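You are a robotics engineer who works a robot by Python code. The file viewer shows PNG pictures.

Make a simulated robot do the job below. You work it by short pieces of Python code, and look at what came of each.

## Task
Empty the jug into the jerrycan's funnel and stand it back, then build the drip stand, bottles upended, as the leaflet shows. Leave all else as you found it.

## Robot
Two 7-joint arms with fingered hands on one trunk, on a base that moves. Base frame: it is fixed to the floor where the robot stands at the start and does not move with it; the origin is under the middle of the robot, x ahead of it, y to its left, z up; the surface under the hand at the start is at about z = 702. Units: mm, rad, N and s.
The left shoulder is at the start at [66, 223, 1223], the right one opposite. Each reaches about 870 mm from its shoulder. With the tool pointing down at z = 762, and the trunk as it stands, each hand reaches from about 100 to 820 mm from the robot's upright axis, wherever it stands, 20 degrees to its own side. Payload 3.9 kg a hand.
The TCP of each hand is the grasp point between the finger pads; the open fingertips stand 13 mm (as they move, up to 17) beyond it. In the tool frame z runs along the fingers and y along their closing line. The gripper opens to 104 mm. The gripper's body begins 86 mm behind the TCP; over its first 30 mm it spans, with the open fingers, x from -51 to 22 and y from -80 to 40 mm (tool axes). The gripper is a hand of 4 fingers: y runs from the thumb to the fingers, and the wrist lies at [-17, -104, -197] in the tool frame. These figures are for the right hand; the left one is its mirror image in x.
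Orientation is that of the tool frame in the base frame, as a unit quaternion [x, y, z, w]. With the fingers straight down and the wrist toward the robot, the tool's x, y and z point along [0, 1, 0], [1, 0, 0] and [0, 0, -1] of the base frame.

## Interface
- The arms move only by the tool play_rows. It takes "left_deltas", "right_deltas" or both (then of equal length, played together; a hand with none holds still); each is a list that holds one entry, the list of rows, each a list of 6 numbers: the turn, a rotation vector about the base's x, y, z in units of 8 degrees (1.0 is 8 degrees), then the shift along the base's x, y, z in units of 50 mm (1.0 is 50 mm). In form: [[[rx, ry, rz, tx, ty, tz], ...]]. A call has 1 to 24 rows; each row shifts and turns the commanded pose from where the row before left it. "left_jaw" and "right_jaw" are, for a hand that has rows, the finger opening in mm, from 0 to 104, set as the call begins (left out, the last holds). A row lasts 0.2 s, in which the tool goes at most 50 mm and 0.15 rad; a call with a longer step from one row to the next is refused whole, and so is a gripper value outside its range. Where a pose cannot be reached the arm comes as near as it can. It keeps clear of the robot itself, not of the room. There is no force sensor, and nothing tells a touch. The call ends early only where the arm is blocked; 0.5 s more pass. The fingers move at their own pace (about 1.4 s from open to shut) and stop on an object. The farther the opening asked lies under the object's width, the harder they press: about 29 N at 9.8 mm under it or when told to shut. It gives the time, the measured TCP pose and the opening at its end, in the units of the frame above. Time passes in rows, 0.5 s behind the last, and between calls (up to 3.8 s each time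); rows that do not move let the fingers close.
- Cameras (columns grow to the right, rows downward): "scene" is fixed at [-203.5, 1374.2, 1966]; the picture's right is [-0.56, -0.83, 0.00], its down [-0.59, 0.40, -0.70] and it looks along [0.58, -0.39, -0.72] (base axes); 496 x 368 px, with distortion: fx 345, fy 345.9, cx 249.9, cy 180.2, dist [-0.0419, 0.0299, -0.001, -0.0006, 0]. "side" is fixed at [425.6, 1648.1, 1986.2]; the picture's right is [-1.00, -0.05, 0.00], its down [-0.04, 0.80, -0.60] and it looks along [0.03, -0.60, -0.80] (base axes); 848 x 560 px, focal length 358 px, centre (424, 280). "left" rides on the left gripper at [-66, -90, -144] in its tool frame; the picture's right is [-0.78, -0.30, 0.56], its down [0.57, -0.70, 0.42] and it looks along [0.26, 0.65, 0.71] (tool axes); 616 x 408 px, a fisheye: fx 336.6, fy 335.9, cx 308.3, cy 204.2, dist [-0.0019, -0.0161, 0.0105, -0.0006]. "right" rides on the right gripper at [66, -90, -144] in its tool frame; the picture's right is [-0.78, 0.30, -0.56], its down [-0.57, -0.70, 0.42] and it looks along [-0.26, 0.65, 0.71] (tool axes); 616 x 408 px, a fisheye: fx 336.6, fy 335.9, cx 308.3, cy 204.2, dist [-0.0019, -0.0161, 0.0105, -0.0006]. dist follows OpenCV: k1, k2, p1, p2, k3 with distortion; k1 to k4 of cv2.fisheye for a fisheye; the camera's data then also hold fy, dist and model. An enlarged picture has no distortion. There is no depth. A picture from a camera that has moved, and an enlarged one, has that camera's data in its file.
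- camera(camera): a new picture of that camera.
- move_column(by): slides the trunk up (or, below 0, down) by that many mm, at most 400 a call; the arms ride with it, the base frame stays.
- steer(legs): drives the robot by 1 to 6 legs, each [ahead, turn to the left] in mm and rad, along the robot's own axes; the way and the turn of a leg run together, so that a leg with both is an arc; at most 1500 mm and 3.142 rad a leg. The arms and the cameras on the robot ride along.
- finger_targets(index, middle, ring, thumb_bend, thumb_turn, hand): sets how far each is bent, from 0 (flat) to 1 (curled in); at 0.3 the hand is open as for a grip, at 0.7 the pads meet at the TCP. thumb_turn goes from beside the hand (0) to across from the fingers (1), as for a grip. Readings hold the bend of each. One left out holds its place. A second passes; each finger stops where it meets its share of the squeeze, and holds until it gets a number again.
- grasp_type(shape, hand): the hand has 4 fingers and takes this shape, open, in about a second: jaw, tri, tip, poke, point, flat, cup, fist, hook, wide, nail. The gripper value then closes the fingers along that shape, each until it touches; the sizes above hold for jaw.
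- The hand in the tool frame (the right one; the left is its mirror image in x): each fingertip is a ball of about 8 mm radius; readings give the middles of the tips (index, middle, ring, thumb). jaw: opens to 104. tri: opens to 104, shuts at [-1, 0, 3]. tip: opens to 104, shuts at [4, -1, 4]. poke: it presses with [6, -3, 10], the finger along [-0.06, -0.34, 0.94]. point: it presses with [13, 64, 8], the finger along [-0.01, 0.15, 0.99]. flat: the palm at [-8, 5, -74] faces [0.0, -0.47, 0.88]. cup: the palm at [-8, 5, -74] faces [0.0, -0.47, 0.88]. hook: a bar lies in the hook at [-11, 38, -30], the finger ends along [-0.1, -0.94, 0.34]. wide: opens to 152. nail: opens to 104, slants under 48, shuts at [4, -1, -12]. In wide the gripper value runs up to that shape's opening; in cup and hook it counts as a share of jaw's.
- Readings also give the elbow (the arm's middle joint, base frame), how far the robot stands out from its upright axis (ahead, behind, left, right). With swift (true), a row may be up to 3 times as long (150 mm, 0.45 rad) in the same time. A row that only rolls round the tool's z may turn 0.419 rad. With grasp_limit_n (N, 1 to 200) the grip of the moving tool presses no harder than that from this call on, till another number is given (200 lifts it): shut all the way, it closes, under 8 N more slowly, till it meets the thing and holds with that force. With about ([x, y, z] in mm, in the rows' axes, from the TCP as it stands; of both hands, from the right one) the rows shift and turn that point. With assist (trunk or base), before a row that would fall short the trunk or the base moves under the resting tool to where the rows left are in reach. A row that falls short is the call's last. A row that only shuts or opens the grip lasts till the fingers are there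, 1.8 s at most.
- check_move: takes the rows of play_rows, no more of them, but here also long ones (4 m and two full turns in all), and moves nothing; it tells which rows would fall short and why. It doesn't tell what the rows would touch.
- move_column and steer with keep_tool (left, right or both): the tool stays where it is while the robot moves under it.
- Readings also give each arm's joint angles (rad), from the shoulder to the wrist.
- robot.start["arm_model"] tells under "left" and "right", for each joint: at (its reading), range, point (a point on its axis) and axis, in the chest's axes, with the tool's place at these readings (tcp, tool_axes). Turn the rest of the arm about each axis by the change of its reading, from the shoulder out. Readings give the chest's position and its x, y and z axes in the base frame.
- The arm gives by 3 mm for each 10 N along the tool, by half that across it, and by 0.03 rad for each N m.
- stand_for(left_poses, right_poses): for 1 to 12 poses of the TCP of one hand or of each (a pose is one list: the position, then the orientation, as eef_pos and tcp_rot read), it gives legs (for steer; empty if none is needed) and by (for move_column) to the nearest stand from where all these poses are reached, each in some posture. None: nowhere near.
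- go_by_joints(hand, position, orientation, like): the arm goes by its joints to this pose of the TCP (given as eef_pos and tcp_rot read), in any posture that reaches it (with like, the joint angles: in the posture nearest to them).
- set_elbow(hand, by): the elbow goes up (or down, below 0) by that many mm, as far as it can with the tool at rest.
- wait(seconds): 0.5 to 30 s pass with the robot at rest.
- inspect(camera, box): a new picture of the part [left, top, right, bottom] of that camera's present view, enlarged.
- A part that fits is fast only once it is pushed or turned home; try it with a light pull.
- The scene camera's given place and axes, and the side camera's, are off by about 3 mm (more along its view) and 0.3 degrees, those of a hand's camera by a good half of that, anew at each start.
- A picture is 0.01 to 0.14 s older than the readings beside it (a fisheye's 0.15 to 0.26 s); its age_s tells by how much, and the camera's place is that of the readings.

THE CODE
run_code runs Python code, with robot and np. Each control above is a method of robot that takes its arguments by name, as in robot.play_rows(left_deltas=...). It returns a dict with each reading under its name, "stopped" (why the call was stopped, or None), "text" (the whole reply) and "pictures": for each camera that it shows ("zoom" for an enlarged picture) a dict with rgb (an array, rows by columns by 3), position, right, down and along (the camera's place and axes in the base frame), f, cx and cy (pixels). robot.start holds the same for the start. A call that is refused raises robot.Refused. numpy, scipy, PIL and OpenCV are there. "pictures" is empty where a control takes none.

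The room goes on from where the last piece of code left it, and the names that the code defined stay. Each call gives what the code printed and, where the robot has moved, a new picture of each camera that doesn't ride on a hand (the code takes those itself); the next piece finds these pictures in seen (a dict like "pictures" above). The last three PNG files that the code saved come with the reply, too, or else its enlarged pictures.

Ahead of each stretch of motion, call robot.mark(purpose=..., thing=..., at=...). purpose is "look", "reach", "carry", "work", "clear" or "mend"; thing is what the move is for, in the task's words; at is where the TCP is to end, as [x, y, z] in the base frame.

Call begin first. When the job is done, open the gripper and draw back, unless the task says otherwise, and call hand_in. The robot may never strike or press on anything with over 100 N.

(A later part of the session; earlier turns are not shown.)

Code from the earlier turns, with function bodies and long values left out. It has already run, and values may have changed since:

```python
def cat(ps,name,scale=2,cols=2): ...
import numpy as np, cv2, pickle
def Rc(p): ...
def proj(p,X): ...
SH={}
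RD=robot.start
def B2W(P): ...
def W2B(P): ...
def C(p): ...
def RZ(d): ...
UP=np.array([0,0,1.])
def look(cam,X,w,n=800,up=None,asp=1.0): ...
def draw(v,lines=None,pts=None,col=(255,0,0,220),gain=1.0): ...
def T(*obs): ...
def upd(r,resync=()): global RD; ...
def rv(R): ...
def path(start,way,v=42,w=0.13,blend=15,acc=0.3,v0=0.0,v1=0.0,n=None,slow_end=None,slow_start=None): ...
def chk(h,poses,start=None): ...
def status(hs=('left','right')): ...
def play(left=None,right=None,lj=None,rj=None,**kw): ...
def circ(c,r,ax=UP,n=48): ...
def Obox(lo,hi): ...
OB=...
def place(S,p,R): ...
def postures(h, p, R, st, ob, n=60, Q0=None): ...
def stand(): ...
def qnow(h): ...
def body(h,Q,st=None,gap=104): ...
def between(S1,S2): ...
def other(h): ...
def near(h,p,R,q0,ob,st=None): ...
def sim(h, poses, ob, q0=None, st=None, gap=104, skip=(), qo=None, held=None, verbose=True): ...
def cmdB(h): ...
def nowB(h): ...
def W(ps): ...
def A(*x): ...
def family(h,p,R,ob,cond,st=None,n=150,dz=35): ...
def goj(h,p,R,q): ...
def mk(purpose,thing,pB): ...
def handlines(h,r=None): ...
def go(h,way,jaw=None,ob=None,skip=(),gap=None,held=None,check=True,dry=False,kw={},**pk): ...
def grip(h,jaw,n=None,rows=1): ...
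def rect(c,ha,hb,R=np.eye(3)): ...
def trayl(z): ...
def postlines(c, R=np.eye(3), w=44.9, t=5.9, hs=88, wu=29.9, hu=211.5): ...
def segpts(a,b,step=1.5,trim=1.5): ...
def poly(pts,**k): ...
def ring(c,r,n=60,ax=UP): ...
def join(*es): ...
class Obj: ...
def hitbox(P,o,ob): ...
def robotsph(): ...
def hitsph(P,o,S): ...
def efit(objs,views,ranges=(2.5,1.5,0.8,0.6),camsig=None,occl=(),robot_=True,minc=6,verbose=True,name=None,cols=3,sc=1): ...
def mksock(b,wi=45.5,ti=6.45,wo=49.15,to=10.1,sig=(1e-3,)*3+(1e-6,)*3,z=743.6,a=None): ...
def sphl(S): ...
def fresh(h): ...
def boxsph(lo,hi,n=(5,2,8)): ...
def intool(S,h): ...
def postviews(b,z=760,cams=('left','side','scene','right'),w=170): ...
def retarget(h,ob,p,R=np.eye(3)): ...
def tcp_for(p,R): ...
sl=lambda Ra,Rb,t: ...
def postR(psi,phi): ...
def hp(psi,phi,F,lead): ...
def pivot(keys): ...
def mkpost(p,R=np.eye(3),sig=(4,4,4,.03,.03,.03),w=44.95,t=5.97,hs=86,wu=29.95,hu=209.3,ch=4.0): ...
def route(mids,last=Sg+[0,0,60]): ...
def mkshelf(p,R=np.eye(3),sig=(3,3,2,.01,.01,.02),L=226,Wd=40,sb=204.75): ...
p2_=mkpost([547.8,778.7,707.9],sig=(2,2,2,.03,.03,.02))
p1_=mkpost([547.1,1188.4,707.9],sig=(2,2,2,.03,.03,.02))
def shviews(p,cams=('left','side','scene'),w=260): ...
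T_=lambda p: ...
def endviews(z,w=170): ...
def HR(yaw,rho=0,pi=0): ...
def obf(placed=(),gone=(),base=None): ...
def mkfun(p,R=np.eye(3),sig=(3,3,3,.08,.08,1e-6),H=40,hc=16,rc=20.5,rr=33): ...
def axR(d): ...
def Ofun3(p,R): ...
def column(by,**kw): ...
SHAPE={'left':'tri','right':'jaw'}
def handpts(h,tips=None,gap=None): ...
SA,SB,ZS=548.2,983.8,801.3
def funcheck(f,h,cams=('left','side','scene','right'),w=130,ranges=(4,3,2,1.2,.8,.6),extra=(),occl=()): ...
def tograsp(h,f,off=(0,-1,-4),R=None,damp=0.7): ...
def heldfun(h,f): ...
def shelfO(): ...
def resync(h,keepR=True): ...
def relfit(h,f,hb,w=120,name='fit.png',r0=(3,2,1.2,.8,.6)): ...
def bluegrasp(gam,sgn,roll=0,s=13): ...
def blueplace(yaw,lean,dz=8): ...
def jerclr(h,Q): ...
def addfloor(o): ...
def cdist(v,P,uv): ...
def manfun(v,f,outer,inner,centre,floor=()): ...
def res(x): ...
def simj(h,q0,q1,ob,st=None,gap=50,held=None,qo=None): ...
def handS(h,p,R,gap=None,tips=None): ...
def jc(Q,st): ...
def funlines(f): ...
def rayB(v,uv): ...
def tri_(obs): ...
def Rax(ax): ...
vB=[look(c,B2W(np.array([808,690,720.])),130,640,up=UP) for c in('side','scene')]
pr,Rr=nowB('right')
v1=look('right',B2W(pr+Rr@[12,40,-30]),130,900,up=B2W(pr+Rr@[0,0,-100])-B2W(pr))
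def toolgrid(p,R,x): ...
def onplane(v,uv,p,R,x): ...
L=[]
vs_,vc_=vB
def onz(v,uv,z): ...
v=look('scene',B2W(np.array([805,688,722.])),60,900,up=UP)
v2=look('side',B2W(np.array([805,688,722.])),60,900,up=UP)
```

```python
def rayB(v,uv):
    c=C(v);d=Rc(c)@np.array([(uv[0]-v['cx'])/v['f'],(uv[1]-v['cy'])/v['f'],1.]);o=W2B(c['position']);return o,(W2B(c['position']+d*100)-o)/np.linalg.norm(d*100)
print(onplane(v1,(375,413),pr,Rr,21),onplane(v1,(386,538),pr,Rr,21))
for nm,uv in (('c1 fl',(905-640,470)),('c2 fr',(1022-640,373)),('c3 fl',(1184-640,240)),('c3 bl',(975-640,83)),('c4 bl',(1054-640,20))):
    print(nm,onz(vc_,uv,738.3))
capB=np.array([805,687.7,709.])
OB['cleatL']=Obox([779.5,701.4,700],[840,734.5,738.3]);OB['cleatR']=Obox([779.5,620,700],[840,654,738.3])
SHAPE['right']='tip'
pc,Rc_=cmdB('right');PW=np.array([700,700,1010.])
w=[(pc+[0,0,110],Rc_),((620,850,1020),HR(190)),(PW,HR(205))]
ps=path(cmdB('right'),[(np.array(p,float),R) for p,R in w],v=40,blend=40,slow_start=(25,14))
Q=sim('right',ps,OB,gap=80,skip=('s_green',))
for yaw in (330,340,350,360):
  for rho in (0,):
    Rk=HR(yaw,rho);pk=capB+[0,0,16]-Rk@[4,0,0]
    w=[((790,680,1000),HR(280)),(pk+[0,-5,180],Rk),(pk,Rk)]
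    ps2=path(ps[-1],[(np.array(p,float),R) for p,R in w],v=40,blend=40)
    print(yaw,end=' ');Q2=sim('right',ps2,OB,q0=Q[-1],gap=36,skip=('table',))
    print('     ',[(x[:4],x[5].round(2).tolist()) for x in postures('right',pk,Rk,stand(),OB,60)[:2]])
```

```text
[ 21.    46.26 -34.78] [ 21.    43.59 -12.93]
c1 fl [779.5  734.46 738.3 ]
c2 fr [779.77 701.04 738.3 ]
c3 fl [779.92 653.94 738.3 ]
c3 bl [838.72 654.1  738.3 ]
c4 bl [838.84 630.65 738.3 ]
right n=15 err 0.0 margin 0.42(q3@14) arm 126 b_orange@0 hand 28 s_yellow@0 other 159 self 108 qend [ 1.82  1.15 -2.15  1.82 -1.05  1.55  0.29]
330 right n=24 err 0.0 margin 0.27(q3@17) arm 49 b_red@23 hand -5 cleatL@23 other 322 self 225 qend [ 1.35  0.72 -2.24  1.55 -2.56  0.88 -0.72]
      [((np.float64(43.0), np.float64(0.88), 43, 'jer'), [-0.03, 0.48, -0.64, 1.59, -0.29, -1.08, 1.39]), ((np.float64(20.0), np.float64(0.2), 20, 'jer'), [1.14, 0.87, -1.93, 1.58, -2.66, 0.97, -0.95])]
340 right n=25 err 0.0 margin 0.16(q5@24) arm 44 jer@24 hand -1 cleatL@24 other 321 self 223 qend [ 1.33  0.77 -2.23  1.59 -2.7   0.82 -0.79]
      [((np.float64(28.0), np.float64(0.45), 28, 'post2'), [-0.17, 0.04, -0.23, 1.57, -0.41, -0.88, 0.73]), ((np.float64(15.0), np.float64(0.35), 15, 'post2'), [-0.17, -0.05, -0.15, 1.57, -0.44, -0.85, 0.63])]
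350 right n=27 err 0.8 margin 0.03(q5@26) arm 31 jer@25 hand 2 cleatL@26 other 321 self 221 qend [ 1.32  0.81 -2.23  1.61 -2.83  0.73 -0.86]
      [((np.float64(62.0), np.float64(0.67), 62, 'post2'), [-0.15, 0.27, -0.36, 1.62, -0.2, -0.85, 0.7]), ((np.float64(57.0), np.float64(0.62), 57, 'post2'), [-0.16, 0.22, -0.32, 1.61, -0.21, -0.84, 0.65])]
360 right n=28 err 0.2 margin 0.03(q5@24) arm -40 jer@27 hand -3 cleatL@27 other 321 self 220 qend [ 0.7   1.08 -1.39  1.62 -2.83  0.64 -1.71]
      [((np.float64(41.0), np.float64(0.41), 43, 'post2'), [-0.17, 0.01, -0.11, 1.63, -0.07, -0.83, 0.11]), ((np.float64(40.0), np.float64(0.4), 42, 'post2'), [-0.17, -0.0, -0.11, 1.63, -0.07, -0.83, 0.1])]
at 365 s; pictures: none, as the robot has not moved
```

```python
def tipS(h,gap):
    g=gap/2+8;sx=1 if h=='right' else -1
    return handpts(h,tips=np.array([[sx*4,g,4],[sx*-11,-7,-55],[sx*-30,-7,-55],[sx*4,-g-1,4]]))
SHAPE['right']='tip'
for yaw in (160,170,180,190):
  for rho in (-20,-12,12,20):
    Rk=HR(yaw,rho);pk=capB+[0,0,12]-Rk@[4,0,4]
    S=place(tipS('right',36),pk,Rk);cl={k:round(float((OB[k](S[:,:3])-S[:,3]).min())) for k in ('b_red','cleatL','cleatR','rack','b_yellow')}
    o=near('right',pk,Rk,[1.3,.7,-2.1,.9,-.7,1.4,.3],OB)
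    print(yaw,rho,Rk[:,2].round(2),cl,(o[:4],o[5].round(2).tolist()) if o else None)
```

```text
160 -20 [ 0.12  0.32 -0.94] {'b_red': 12, 'cleatL': -3, 'cleatR': 7, 'rack': 62, 'b_yellow': 105} ((np.float64(-1.0), np.float64(0.54), -1, 'jer'), [0.96, 0.65, -1.97, 0.58, -0.47, 1.34, -0.07])
160 -12 [ 0.07  0.2  -0.98] {'b_red': 6, 'cleatL': -3, 'cleatR': 11, 'rack': 61, 'b_yellow': 84} ((np.float64(18.0), np.float64(0.52), 18, 'jer'), [1.01, 0.6, -2.03, 0.55, -0.52, 1.35, 0.07])
160 12 [-0.07 -0.2  -0.98] {'b_red': -28, 'cleatL': -4, 'cleatR': 16, 'rack': 57, 'b_yellow': 31} None
160 20 [-0.12 -0.32 -0.94] {'b_red': -37, 'cleatL': -5, 'cleatR': 16, 'rack': 55, 'b_yellow': 21} None
170 -20 [ 0.06  0.34 -0.94] {'b_red': 16, 'cleatL': 1, 'cleatR': 11, 'rack': 59, 'b_yellow': 86} ((np.float64(20.0), np.float64(0.4), 20, 'jer'), [0.97, 0.56, -2.01, 0.44, -0.52, 1.44, -0.19])
170 -12 [ 0.04  0.2  -0.98] {'b_red': 10, 'cleatL': 1, 'cleatR': 15, 'rack': 58, 'b_yellow': 70} ((np.float64(34.0), np.float64(0.43), 34, 'jer'), [1.02, 0.53, -2.06, 0.46, -0.58, 1.42, -0.05])
170 12 [-0.04 -0.2  -0.98] {'b_red': -26, 'cleatL': 1, 'cleatR': 21, 'rack': 56, 'b_yellow': 37} None
170 20 [-0.06 -0.34 -0.94] {'b_red': -35, 'cleatL': -4, 'cleatR': 21, 'rack': 56, 'b_yellow': 36} None
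180 -20 [ 0.    0.34 -0.94] {'b_red': 18, 'cleatL': 6, 'cleatR': 15, 'rack': 57, 'b_yellow': 69} ((np.float64(24.0), np.float64(0.24), 44, 'jer'), [0.97, 0.46, -2.06, 0.28, -0.57, 1.55, -0.33])
180 -12 [ 0.    0.21 -0.98] {'b_red': 12, 'cleatL': 6, 'cleatR': 19, 'rack': 57, 'b_yellow': 58} ((np.float64(36.0), np.float64(0.36), 49, 'jer'), [1.03, 0.48, -2.1, 0.39, -0.64, 1.48, -0.17])
180 12 [-0.   -0.21 -0.98] {'b_red': -26, 'cleatL': 1, 'cleatR': 26, 'rack': 57, 'b_yellow': 50} ((np.float64(7.0), np.float64(0.18), 7, 'b_red'), [1.05, 0.26, -2.28, 0.22, -0.77, 1.54, 0.17])
180 20 [-0.   -0.34 -0.94] {'b_red': -36, 'cleatL': -4, 'cleatR': 26, 'rack': 57, 'b_yellow': 56} None
190 -20 [-0.06  0.34 -0.94] {'b_red': 21, 'cleatL': 1, 'cleatR': 12, 'rack': 55, 'b_yellow': 54} ((np.float64(7.0), np.float64(0.07), 61, 'b_red'), [0.96, 0.35, -2.27, 0.11, -0.47, 1.63, -0.48])
190 -12 [-0.04  0.2  -0.98] {'b_red': 15, 'cleatL': 1, 'cleatR': 15, 'rack': 56, 'b_yellow': 51} ((np.float64(33.0), np.float64(0.33), 52, 'b_red'), [1.04, 0.43, -2.13, 0.36, -0.71, 1.51, -0.28])
190 12 [ 0.04 -0.2  -0.98] {'b_red': -29, 'cleatL': -3, 'cleatR': 21, 'rack': 58, 'b_yellow': 66} ((np.float64(5.0), np.float64(0.28), 5, 'b_red'), [1.12, 0.3, -2.28, 0.41, -0.87, 1.46, 0.13])
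190 20 [ 0.06 -0.34 -0.94] {'b_red': -40, 'cleatL': -6, 'cleatR': 21, 'rack': 59, 'b_yellow': 78} ((np.float64(-10.0), np.float64(0.22), -10, 'b_red'), [1.09, 0.2, -2.35, 0.28, -0.9, 1.52, 0.21])
at 365 s; pictures: none, as the robot has not moved
```

```python
SHAPE['right']='tri'
pc,Rc_=cmdB('right');PW=np.array([725,705,1030.]);RW=HR(182,-10)
w=[(pc+[0,0,120],Rc_),((620,850,1030),HR(182,-5)),(PW,RW)]
ps=path(cmdB('right'),[(np.array(p,float),R) for p,R in w],v=40,blend=40,slow_start=(25,14))
Q=sim('right',ps,OB,gap=80,skip=('s_green',));t=chk('right',W(ps));print(t[:60])
mk('clear','green funnel',PW)
r=play(right=W(ps))
mk('reach','dark top plate',[799,1207,726])
r=upd(robot.grasp_type(shape='jaw',hand='left'));SHAPE['left']='jaw'
status()
def mkplate(p,R=np.eye(3),sig=(3,3,2,.01,.01,.02),L=225,Wd=40,rh=31.15,rp=5.15):
    es=[poly(rect([0,0,0],Wd,L))]+[ring([0,s*204.75,0],rp,30) for s in(1,-1)]+[ring([0,74*k,0],rh,60) for k in range(-2,3)]
    return Obj(join(*es),[],p,R,sig)
pl=mkplate([799,1203.5,729.7])
vs=[look(c,B2W(np.array([799,b,729.7])),270,800,up=UP) for c,b in (('left',1200),('side',1320),('side',1080),('scene',1320),('scene',1090))]
efit([pl],vs,ranges=(4,3,2,1.2,.8),name='fit.png',sc=.8)
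```

```text
right n=16 err 0.0 margin 0.47(q6@15) arm 125 b_orange@0 hand 28 s_yellow@0 other 158 self 101 qend [ 1.73  1.29 -2.07  1.7  -0.81  1.53  0.35]
every row is in reach
right fingertips at the last pose, as 
left B [ 794.45 1208.42  818.8 ] err [-0.55  1.42 -1.2 ] [ 0.07 -0.09  0.43] gap 101.8 q [ 1.32  0.75 -2.15  0.91 -0.83  1.43  0.12] elb [ 647.16 1272.1  1235.2 ]
right B [ 724.27  703.13 1031.1 ] err [-0.73 -1.87  1.1 ] [ 0.15 -0.09 -0.2 ] gap 81.4 q [ 1.73  1.29 -2.08  1.7  -0.81  1.53  0.35] elb [ 586.53  497.89 1377.9 ]
t 369.1 chest [ 307.36  922.1  1272.3 ] base [76.5, 966.9, 0.261]
[v0 o0 n588 0.06] [v1 o0 n479 0.05] [v2 o0 n168 0.07] [v3 o0 n523 0.08] [v4 o0 n81 0.07]
 obj 0 p [ 798.59 1202.79  729.78] rot [-0.07  0.08  0.09] +- [0.21 0.19 0.24] [0.03 0.06 0.01]
at 369 s; pictures: scene, side, fit.png
```

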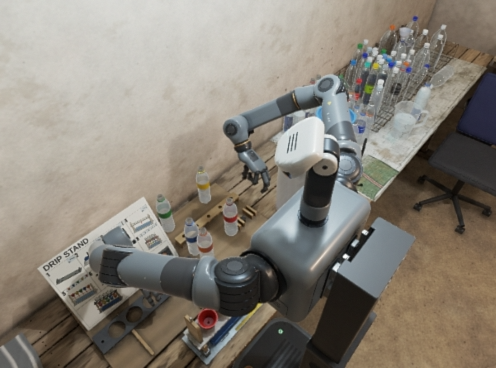

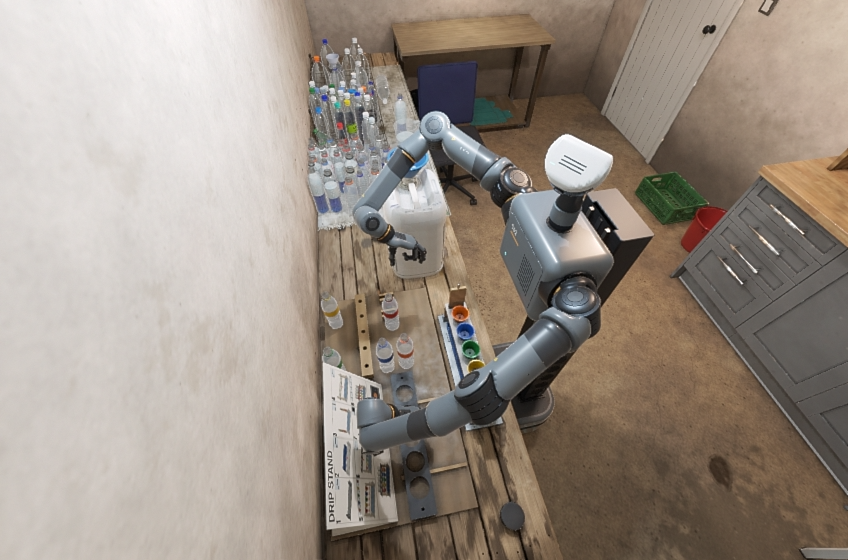

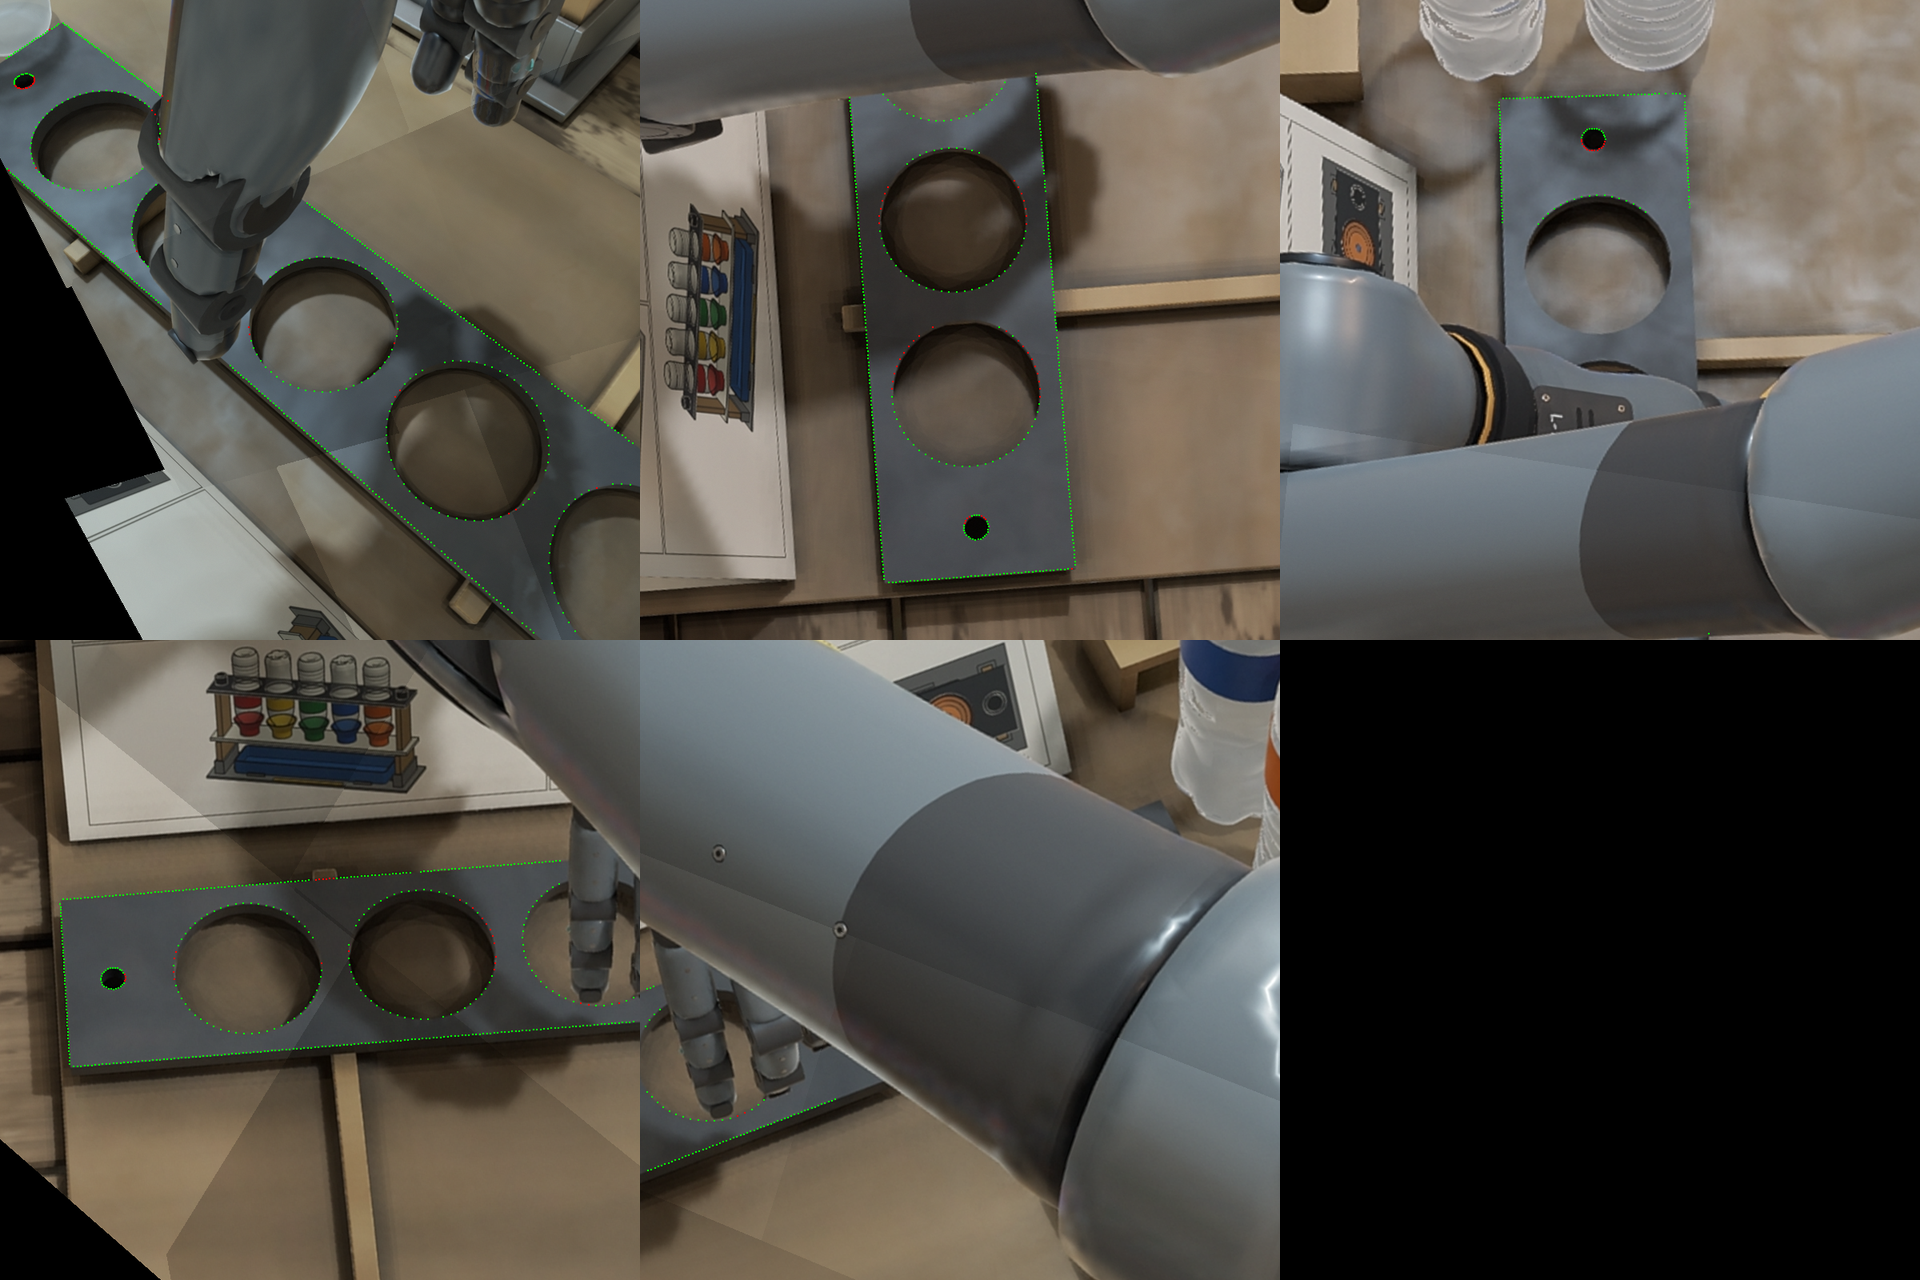

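```python
st=stand();st2=(st[0],st[1],st[2]-22,st[3]);Rk=HR(180)
pk=np.array([798.6,1206.3,725.8])
p0=(cmdB('left')[0]+[0,0,-22],cmdB('left')[1])
ps=path(p0,[(pk+[0,0,30],Rk),(pk,Rk)],v=16)
Q=sim('left',ps,OB,st=st2,gap=94,skip=('plate','table'))
Hp=np.array([[x,y,0,4.] for x in np.linspace(-222,228,31) for y in(-37,0,37)]);
pt=np.array([SA-.5,SB+3.5,928-4+32])
w=[(pk+[0,0,30],Rk),(pk+[-15,5,180],Rk),((720,1170,985),Rk),(pt+[10,10,28],Rk),(pt,Rk),(pt-[0,0,32],Rk)]
ps2=path((pk,Rk),[(np.array(p,float),R) for p,R in w],v=26,blend=40)
Q2=sim('left',ps2,OB,st=st2,q0=Q[-1],gap=80,skip=('plate','table','post1','post2'),held=Hp)
Hs=np.array([place(Hp,p,R) for p,R in ps2])
for k in ('b_orange','b_blue','post1','post2','leaf'): print(k,(OB[k](Hs[...,:3].reshape(-1,3)).reshape(len(Hs),-1)-4).min(1).round())
So=body('right',qnow('right'),st2)[0][0];print(between(Hs,So).round())
```

```text
left n=8 err 0.0 margin 0.40(q3@7) arm 41 leaf@7 hand 22 leaf@7 other 323 self 243 qend [ 1.13  0.54 -2.16  0.54 -0.78  1.45 -0.  ]
left n=25 err 0.0 margin 0.41(q3@0) arm 43 leaf@0 hand 31 leaf@0 other 186 self 88 held 6 b_blue@0 qend [ 1.69  0.79 -2.08  2.06 -0.9   1.01  1.05]
b_orange [ 10.  10.  11.  12.  14.  14.  14.  17.  19.  18.  25.  39.  50.  61.  72.  84.  98. 112. 127. 142. 155. 163. 166. 165. 164.]
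b_blue [  6.   7.   7.   8.  10.  11.  14.  21.  32.  39.  55.  75.  95. 113. 130. 146. 162. 178. 194. 211. 225. 234. 235. 235. 235.]
post1 [165. 165. 163. 162. 160. 162. 167. 162. 153. 141. 129. 118. 107.  95.  83.  72.  59.  46.  35.  29.  24.   8.  -3.  -1.  -2.]
post2 [253. 253. 252. 252. 251. 253. 256. 251. 242. 229. 214. 197. 178. 157. 135. 114.  93.  71.  50.  34.  24.   8.  -4.  -5.  -4.]
leaf [ 45.  51.  62.  76.  91. 106. 121. 139. 158. 179. 201. 223. 243. 261. 277. 293. 308. 323. 338. 352. 363. 366. 363. 360. 358.]
[376. 368. 355. 339. 324. 310. 298. 284. 267. 250. 234. 217. 199. 181. 163. 146. 131. 115.  99.  87.  83.  90. 100. 108. 111.]
at 369 s; pictures: none, as the robot has not moved
```

```python
mk('reach','dark top plate',pk)
r=column(-22);status()
pn,_=nowB('left');pc,_=cmdB('left');print(pn-pc)
pk2=pk-(pn-pc)*np.array([.5,.5,0])
r=go('left',[(pk2+[0,0,30],Rk),(pk2,Rk)],jaw=94,v=14,blend=8)
status(('left',));print(RD['left_fingertips'])
pn,Rn=nowB('left')
vs=[look(c,B2W(np.array([799,1203,729.7])),170,700,up=UP) for c in ('left','scene')]
cat([draw(v,handlines('left')) for v in vs],'a.png',1,2)
efit([pl],vs,ranges=(2,1.2,.8));print(Rn.T@(pl.p-pn))
```

```text
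trunk moved -20.899999999999864
left B [ 795.47 1207.96  799.1 ] err [0.47 0.96 1.1 ] [-0.11 -0.23  0.43] gap 97.1 q [ 1.33  0.75 -2.17  0.92 -0.81  1.43  0.12] elb [ 650.12 1269.1  1217.7 ]
right B [ 724.48  705.24 1008.7 ] err [-0.52  0.24  0.7 ] [ 0.13 -0.25 -0.22] gap 81.4 q [ 1.74  1.29 -2.09  1.7  -0.8   1.53  0.34] elb [ 583.56  500.07 1355.6 ]
t 370.0 chest [ 307.19  922.24 1251.4 ] base [76.5, 966.9, 0.261]
[0.47 0.96 1.1 ]
left B [ 799.16 1207.46  726.  ] err [0.79 1.63 0.2 ] [-0.09 -0.07  0.43] gap 92.4 q [ 1.14  0.54 -2.17  0.56 -0.77  1.45  0.  ] elb [ 642.93 1232.66 1144.  ]
t 372.6 chest [ 307.38  922.2  1249.8 ] base [76.5, 966.9, 0.261]
[[-12.3, 54.0, 4.7], [10.6, 54.2, 4.8], [33.7, 54.6, 0.2], [0.2, -56.0, 1.5]]
[v0 o0 n217 0.05] [v1 o0 n120 0.05]
 obj 0 p [ 798.51 1202.45  728.93] rot [ 0.04 -0.05  0.11] +- [0.37 0.28 0.5 ] [0.11 0.11 0.08]
[ 5.01  0.68 -2.92]
at 373 s; pictures: scene, side, a.png
```

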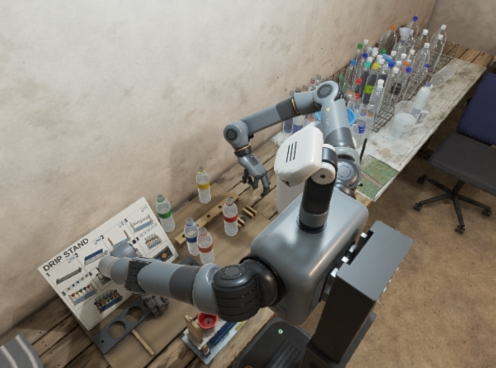

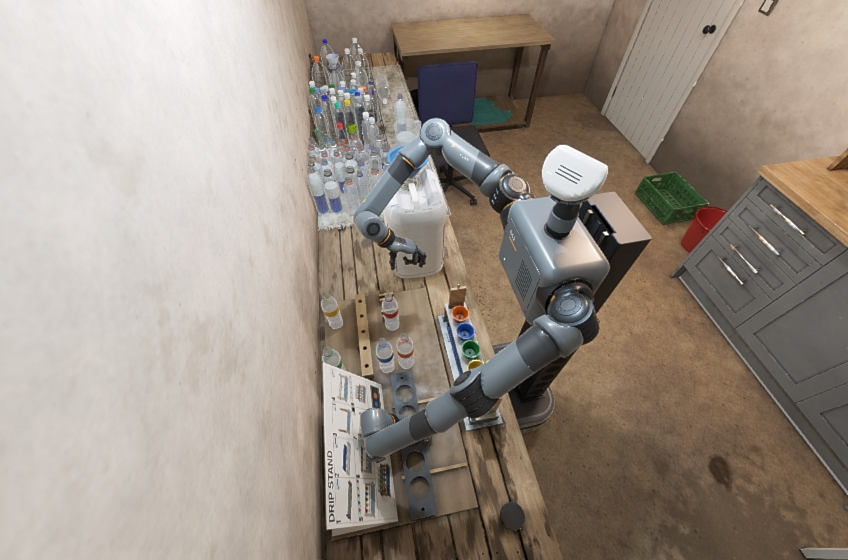

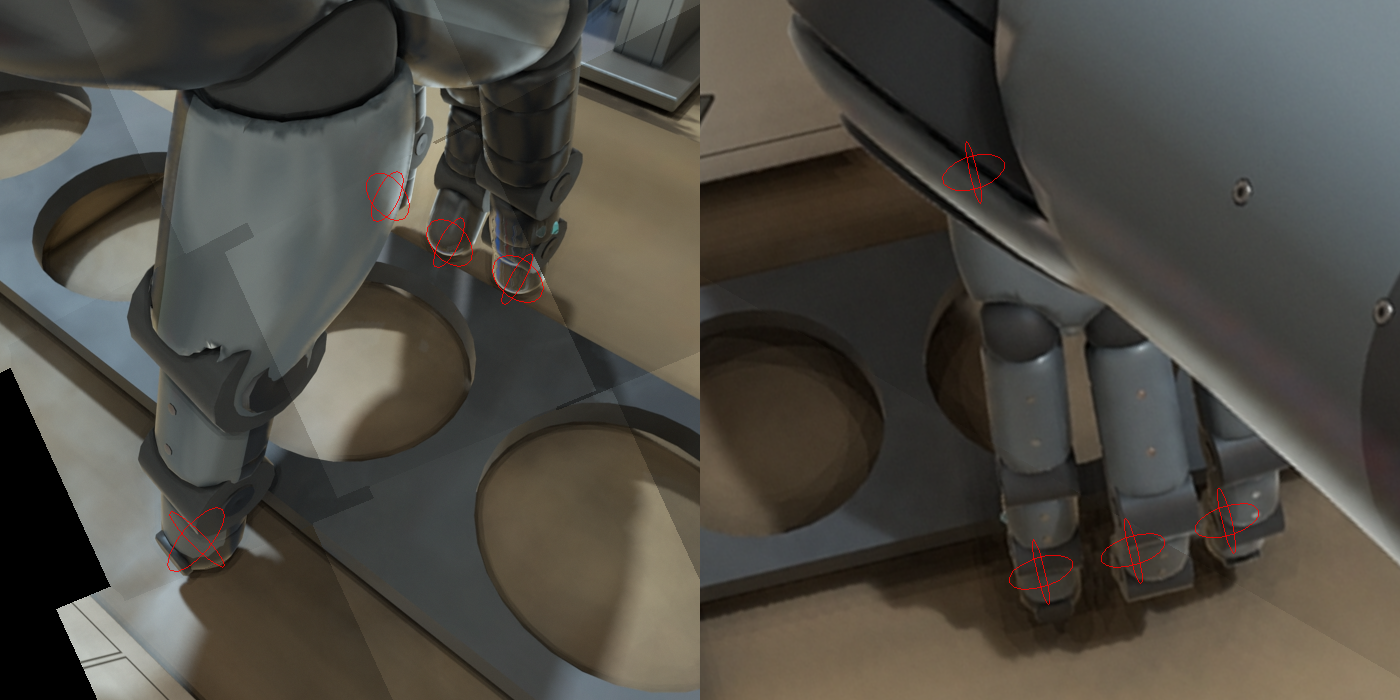

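```python
r=grip('left',0,22)
pl.p[2]=729.6
pn0,Rn0=nowB('left');pc,Rc_=cmdB('left')
mk('carry','dark top plate',pc+[0,3,30])
r=go('left',[(pc+[0,3,30],Rc_)],v=9)
status(('left',));print(RD['left_fingertips'])
pn,Rn=nowB('left');pl.p=pl.p+pn-pn0;pl.sig=np.array([3,3,3,.03,.05,.03])
def plviews(p,cams=(('left',0),('side',110),('side',-120),('scene',110),('scene',-120))): return [look(c,B2W(p+[0,db,0]),270,800,up=UP) for c,db in cams]
vs=plviews(pl.p)
efit([pl],vs,ranges=(7,5,3,2,1.2,.8),name='fit.png',sc=.8);print(Rn.T@(pl.p-pn))
```

```text
left gap 79.0 tips [[-11.2, 40.0, 4.0], [10.2, 40.8, 3.7], [33.0, 41.1, 0.2], [-0.1, -53.0, 4.0]] bend [0.44, 0.44, 0.45, 0.36, 0.98]
left B [ 800.05 1209.4   756.  ] err [1.69 0.58 0.2 ] [-0.09 -0.07  0.43] gap 77.1 q [ 1.22  0.64 -2.16  0.71 -0.79  1.44  0.05] elb [ 647.78 1247.63 1170.8 ]
t 375.9 chest [ 307.53  922.37 1249.8 ] base [76.5, 966.9, 0.261]
[[-10.0, 39.7, 3.9], [10.2, 40.8, 3.7], [33.0, 41.1, 0.2], [-0.4, -50.8, 4.3]]
[v0 o0 n430 0.03] [v1 o0 n473 0.05] [v2 o0 n228 0.06] [v3 o0 n458 0.05] [v4 o0 n66 0.13]
 obj 0 p [ 802.99 1206.05  758.52] rot [ 0.12 -0.1   0.97] +- [0.19 0.19 0.22] [0.03 0.06 0.01]
[ 3.37 -2.92 -2.51]
at 376 s; pictures: scene, side, fit.png
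```

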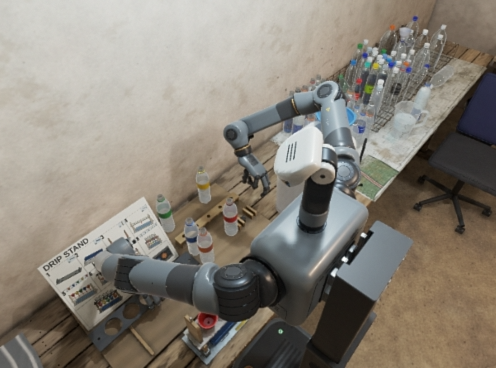

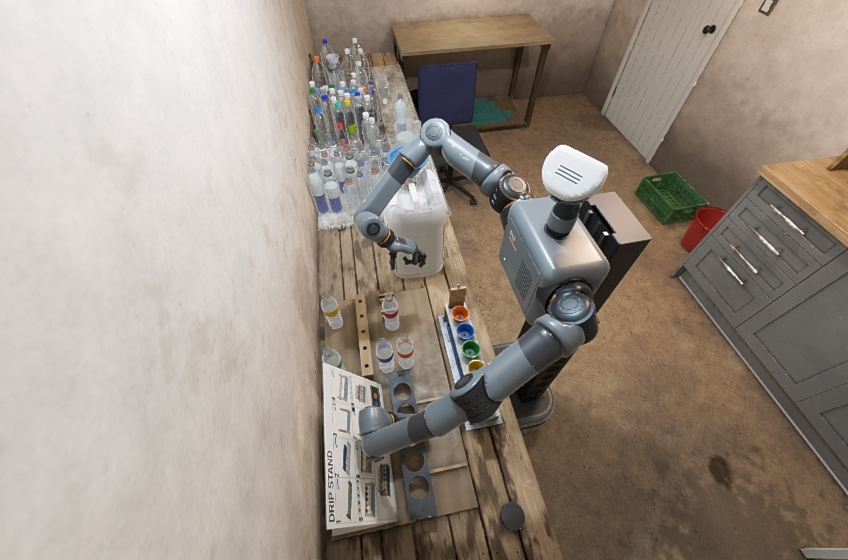

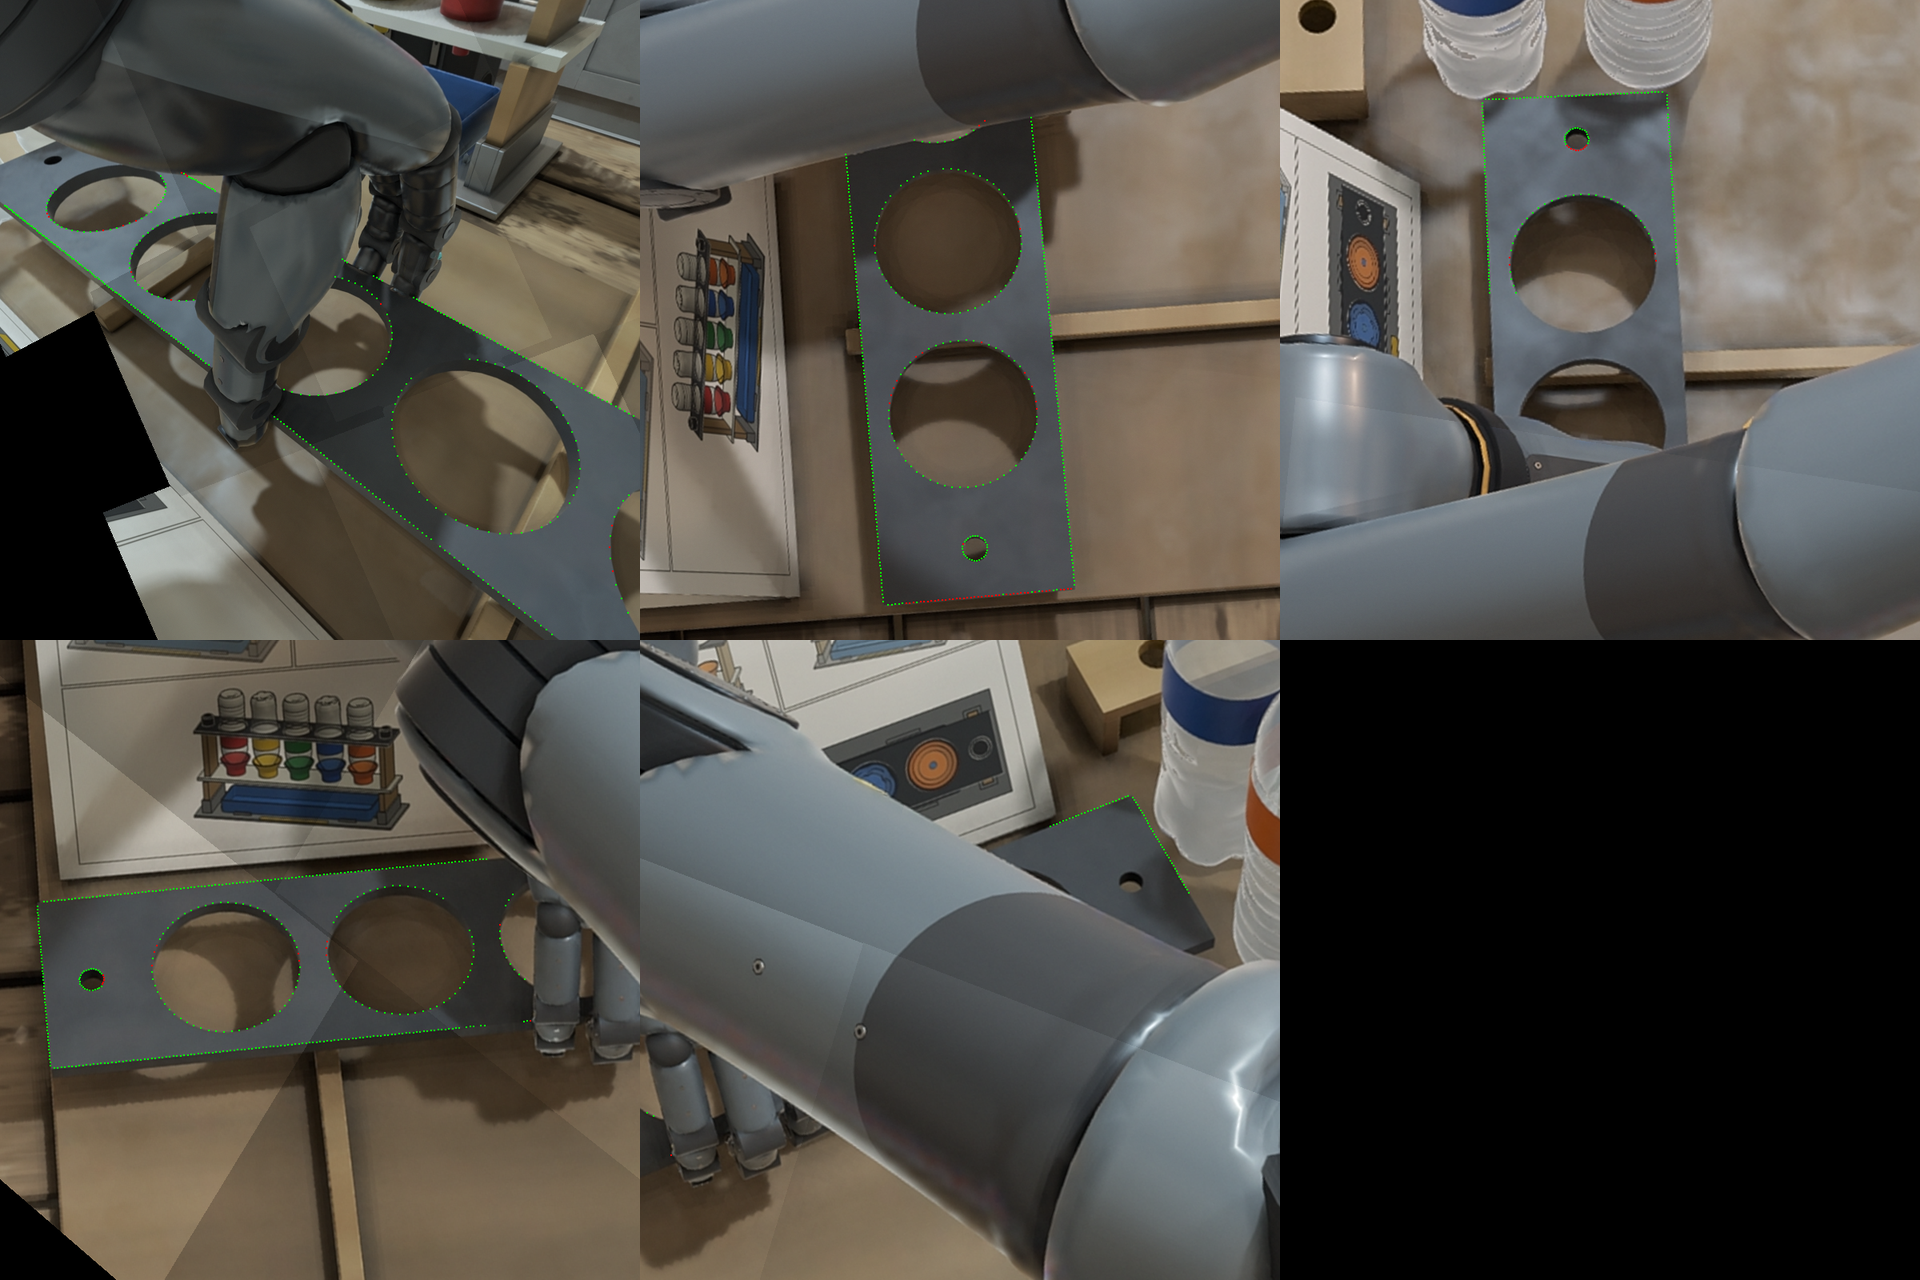

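```python
OB.pop('plate',None)
relP=(Rn.T@(pl.p-pn),Rn.T@pl.R)
pt,Rt=retarget('left',pl,[547.9,983.7,960.],RZ(.13))
pc,Rc_=cmdB('left');print(pt,np.degrees(rv(Rt@Rc_.T)))
w=[(pc+[-18,8,150],Rc_),((720,1175,985),Rt),(pt+[14,14,28],Rt),(pt,Rt)]
ps=path(cmdB('left'),[(np.array(p,float),R) for p,R in w],v=27,blend=40,slow_end=(10,9))
Q=sim('left',ps,OB,gap=80,held=Hp,skip=('table',));t=chk('left',W(ps[:24]));print(len(ps),t[:60])
if 'fall short' not in t:
    mk('carry','dark top plate',pt)
    r=play(left=W(ps))
    status();print(RD['left_fingertips'])
    pn,Rn=nowB('left');pl.p=pn+Rn@relP[0];pl.R=Rn@relP[1];pl.sig=np.array([3,3,3,.02,.04,.02])
    vs=endviews(955)
    efit([pl],vs,ranges=(5,3,2,1.2,.8),name='fit.png',sc=.8);print(Rn.T@(pl.p-pn))
```

```text
[543.31 986.53 957.28] [-0.12  0.1  -0.84]
left n=23 err 0.0 margin 0.39(q4@20) arm 59 leaf@0 hand 46 leaf@0 other 190 self 78 held 5 post1@22 qend [ 1.75  0.84 -2.05  2.12 -0.86  1.06  1.06]
23 every row is in reach
left fingertips at the last pose, as n
left B [544.83 987.89 955.4 ] err [ 1.52  1.36 -1.88] [ 0.07 -0.42  0.13] gap 77.2 q [ 1.76  0.84 -2.05  2.12 -0.87  1.05  1.06] elb [ 649.52 1252.97 1345.8 ]
right B [ 724.92  704.52 1007.8 ] err [-0.08 -0.48 -0.2 ] [ 0.15 -0.09 -0.2 ] gap 81.4 q [ 1.74  1.29 -2.09  1.7  -0.8   1.53  0.34] elb [ 583.28  498.49 1353.5 ]
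t 380.9 chest [ 307.46  922.07 1249.7 ] base [76.5, 966.9, 0.261]
[[-10.0, 39.7, 3.9], [10.6, 40.2, 4.3], [33.3, 40.1, -0.2], [1.1, -52.2, 3.4]]
[v0 o0 n287 0.04] [v1 o0 n71 0.06] [v2 o0 n196 0.08] [v3 o0 n4 0.07] [v4 o0 n185 0.06] [v5 o0 n20 0.14]
 obj 0 p [548.84 983.41 957.2 ] rot [-0.04 -0.25 -0.23] +- [0.18 0.18 0.28] [0.03 0.09 0.02]
[ 4.43 -4.08 -1.78]
at 381 s; pictures: scene, side, fit.png
```

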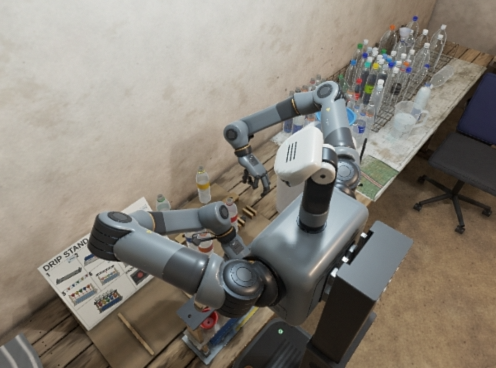

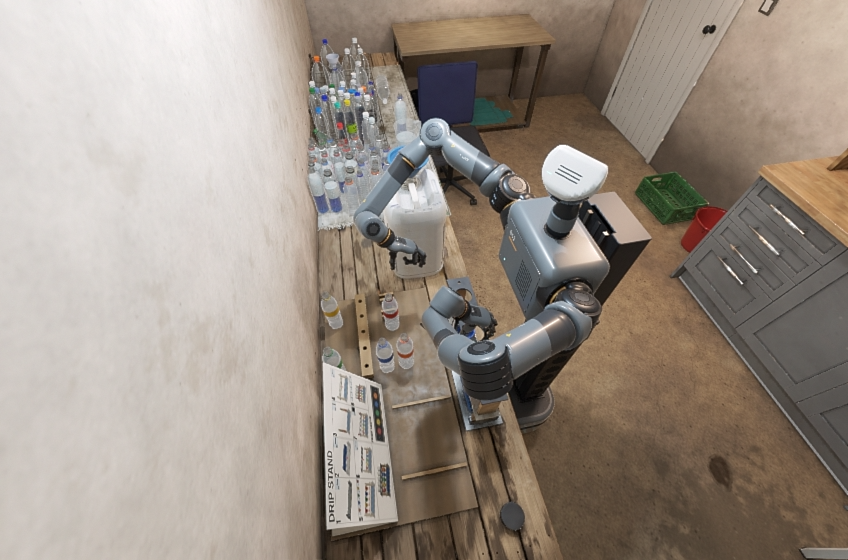

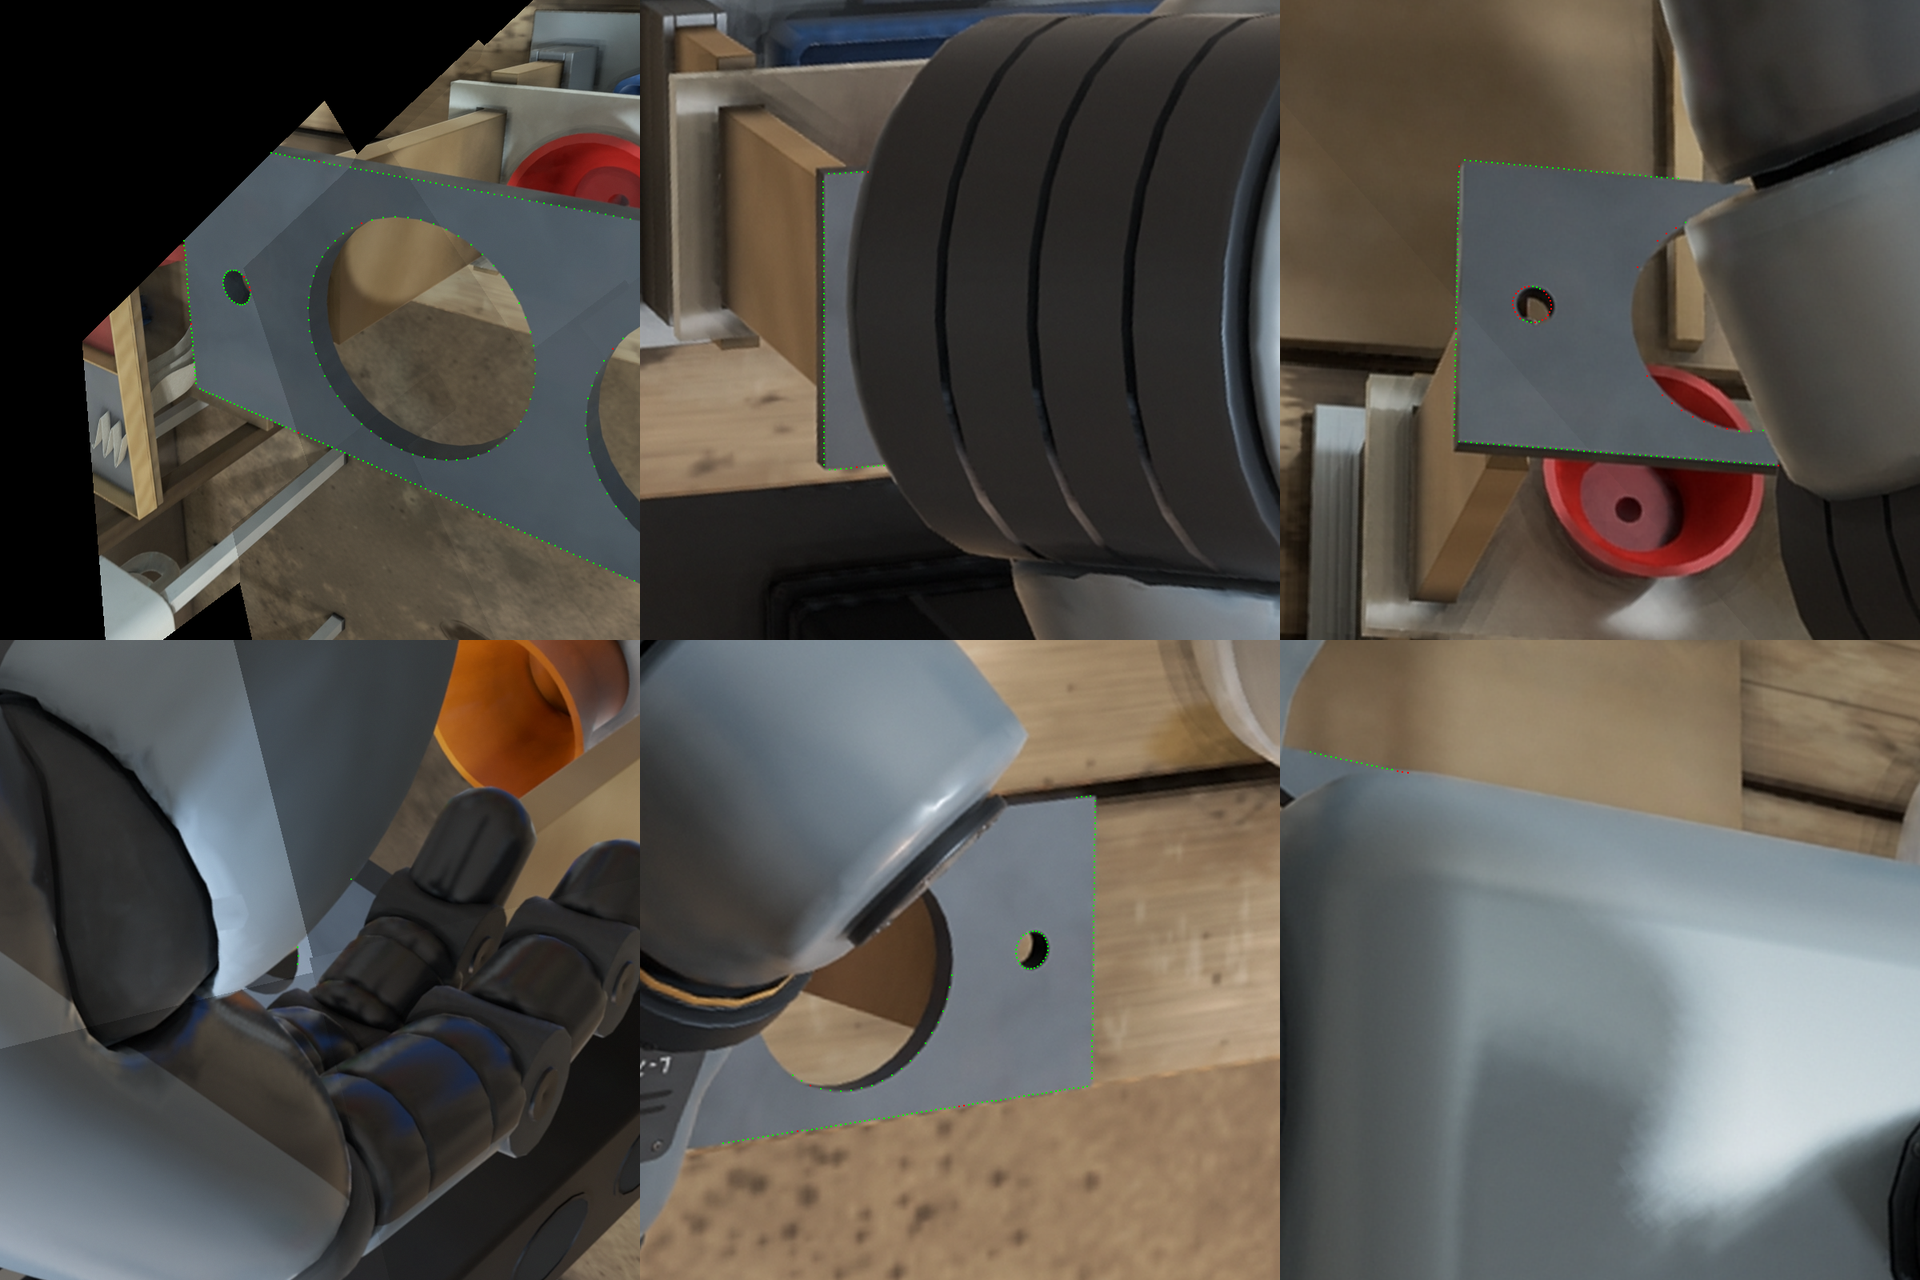

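```python
def covers(sid,X):
    best=0
    for q in SH[sid]['pics']:
        try:
            uv=proj(C(q),B2W(np.array([X])))[0];H_,W_=q['rgb'].shape[:2]
            if 5<uv[0]<W_-5 and 5<uv[1]<H_-5: best=max(best,q['f'])
        except Exception as e: pass
    return best
pinL=np.array([547.15,1188.7,946.7]);pinR=np.array([548.1,778.7,946.7])
print(p1_.p,p1_.R[:,2],p2_.p,p2_.R[:,2]) if hasattr(p1_,'p') else print(p1_,p2_)
ids=list(SH)[-130:]
for nm,X in(('L',pinL),('R',pinR)):
    print(nm,[(s,round(covers(s,X))) for s in ids if covers(s,X)>0])
```

```text
[ 547.1 1188.4  707.9] [0. 0. 1.] [548.06 778.95 708.92] [ 0. -0.  1.]
L [('scene152', 2594), ('left153', 793), ('side154', 2229), ('scene155', 2265), ('left157', 712), ('side158', 2254), ('scene159', 2442), ('side162', 2417), ('scene163', 1802), ('side166', 2417), ('scene167', 1802), ('side178', 3134), ('scene179', 2081), ('side182', 3184), ('scene183', 2081), ('side186', 3184), ('scene187', 2081), ('side198', 3458), ('scene199', 2279), ('side202', 3458), ('scene203', 2320), ('side206', 2388), ('scene207', 2290), ('side256', 1985), ('scene257', 2416), ('scene272', 2316), ('left275', 632), ('scene277', 2363), ('left278', 813), ('side279', 2539), ('scene280', 1905)]
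R [('side154', 2786), ('scene155', 1960), ('right156', 742), ('side158', 2825), ('scene159', 2005), ('right160', 1028), ('side162', 2950), ('scene163', 2103), ('right164', 988), ('left165', 643), ('side166', 2950), ('scene167', 2103), ('right168', 968), ('left237', 1370), ('left240', 1690), ('left244', 1692), ('side256', 1985), ('scene257', 2433), ('left269', 924), ('side279', 3184), ('scene280', 2275), ('right281', 2034)]
at 381 s; pictures: none, as the robot has not moved
```

```python
def pinlines(X): return [B2W(circ(X+[0,0,dz],r_,UP,40)) for dz,r_ in((0,3),(-1,4),(-24.7,4))]+[B2W(np.array([X+[u,v,-24.9] for u,v in((30,6),(30,-6),(-30,-6),(-30,6),(30,6))]))]
vv=[]
for s,X in (('scene257',pinL),('scene272',pinL),('scene277',pinL),('side256',pinR),('left244',pinR),('left269',pinR),('side206',pinL),('right168',pinR)):
    v=look(s,B2W(X+[0,0,-12]),70,480,up=UP);vv.append(draw(v,pinlines(X)))
cat(vv,'a.png',1,4)
```

```text
at 381 s; pictures: a.png
```

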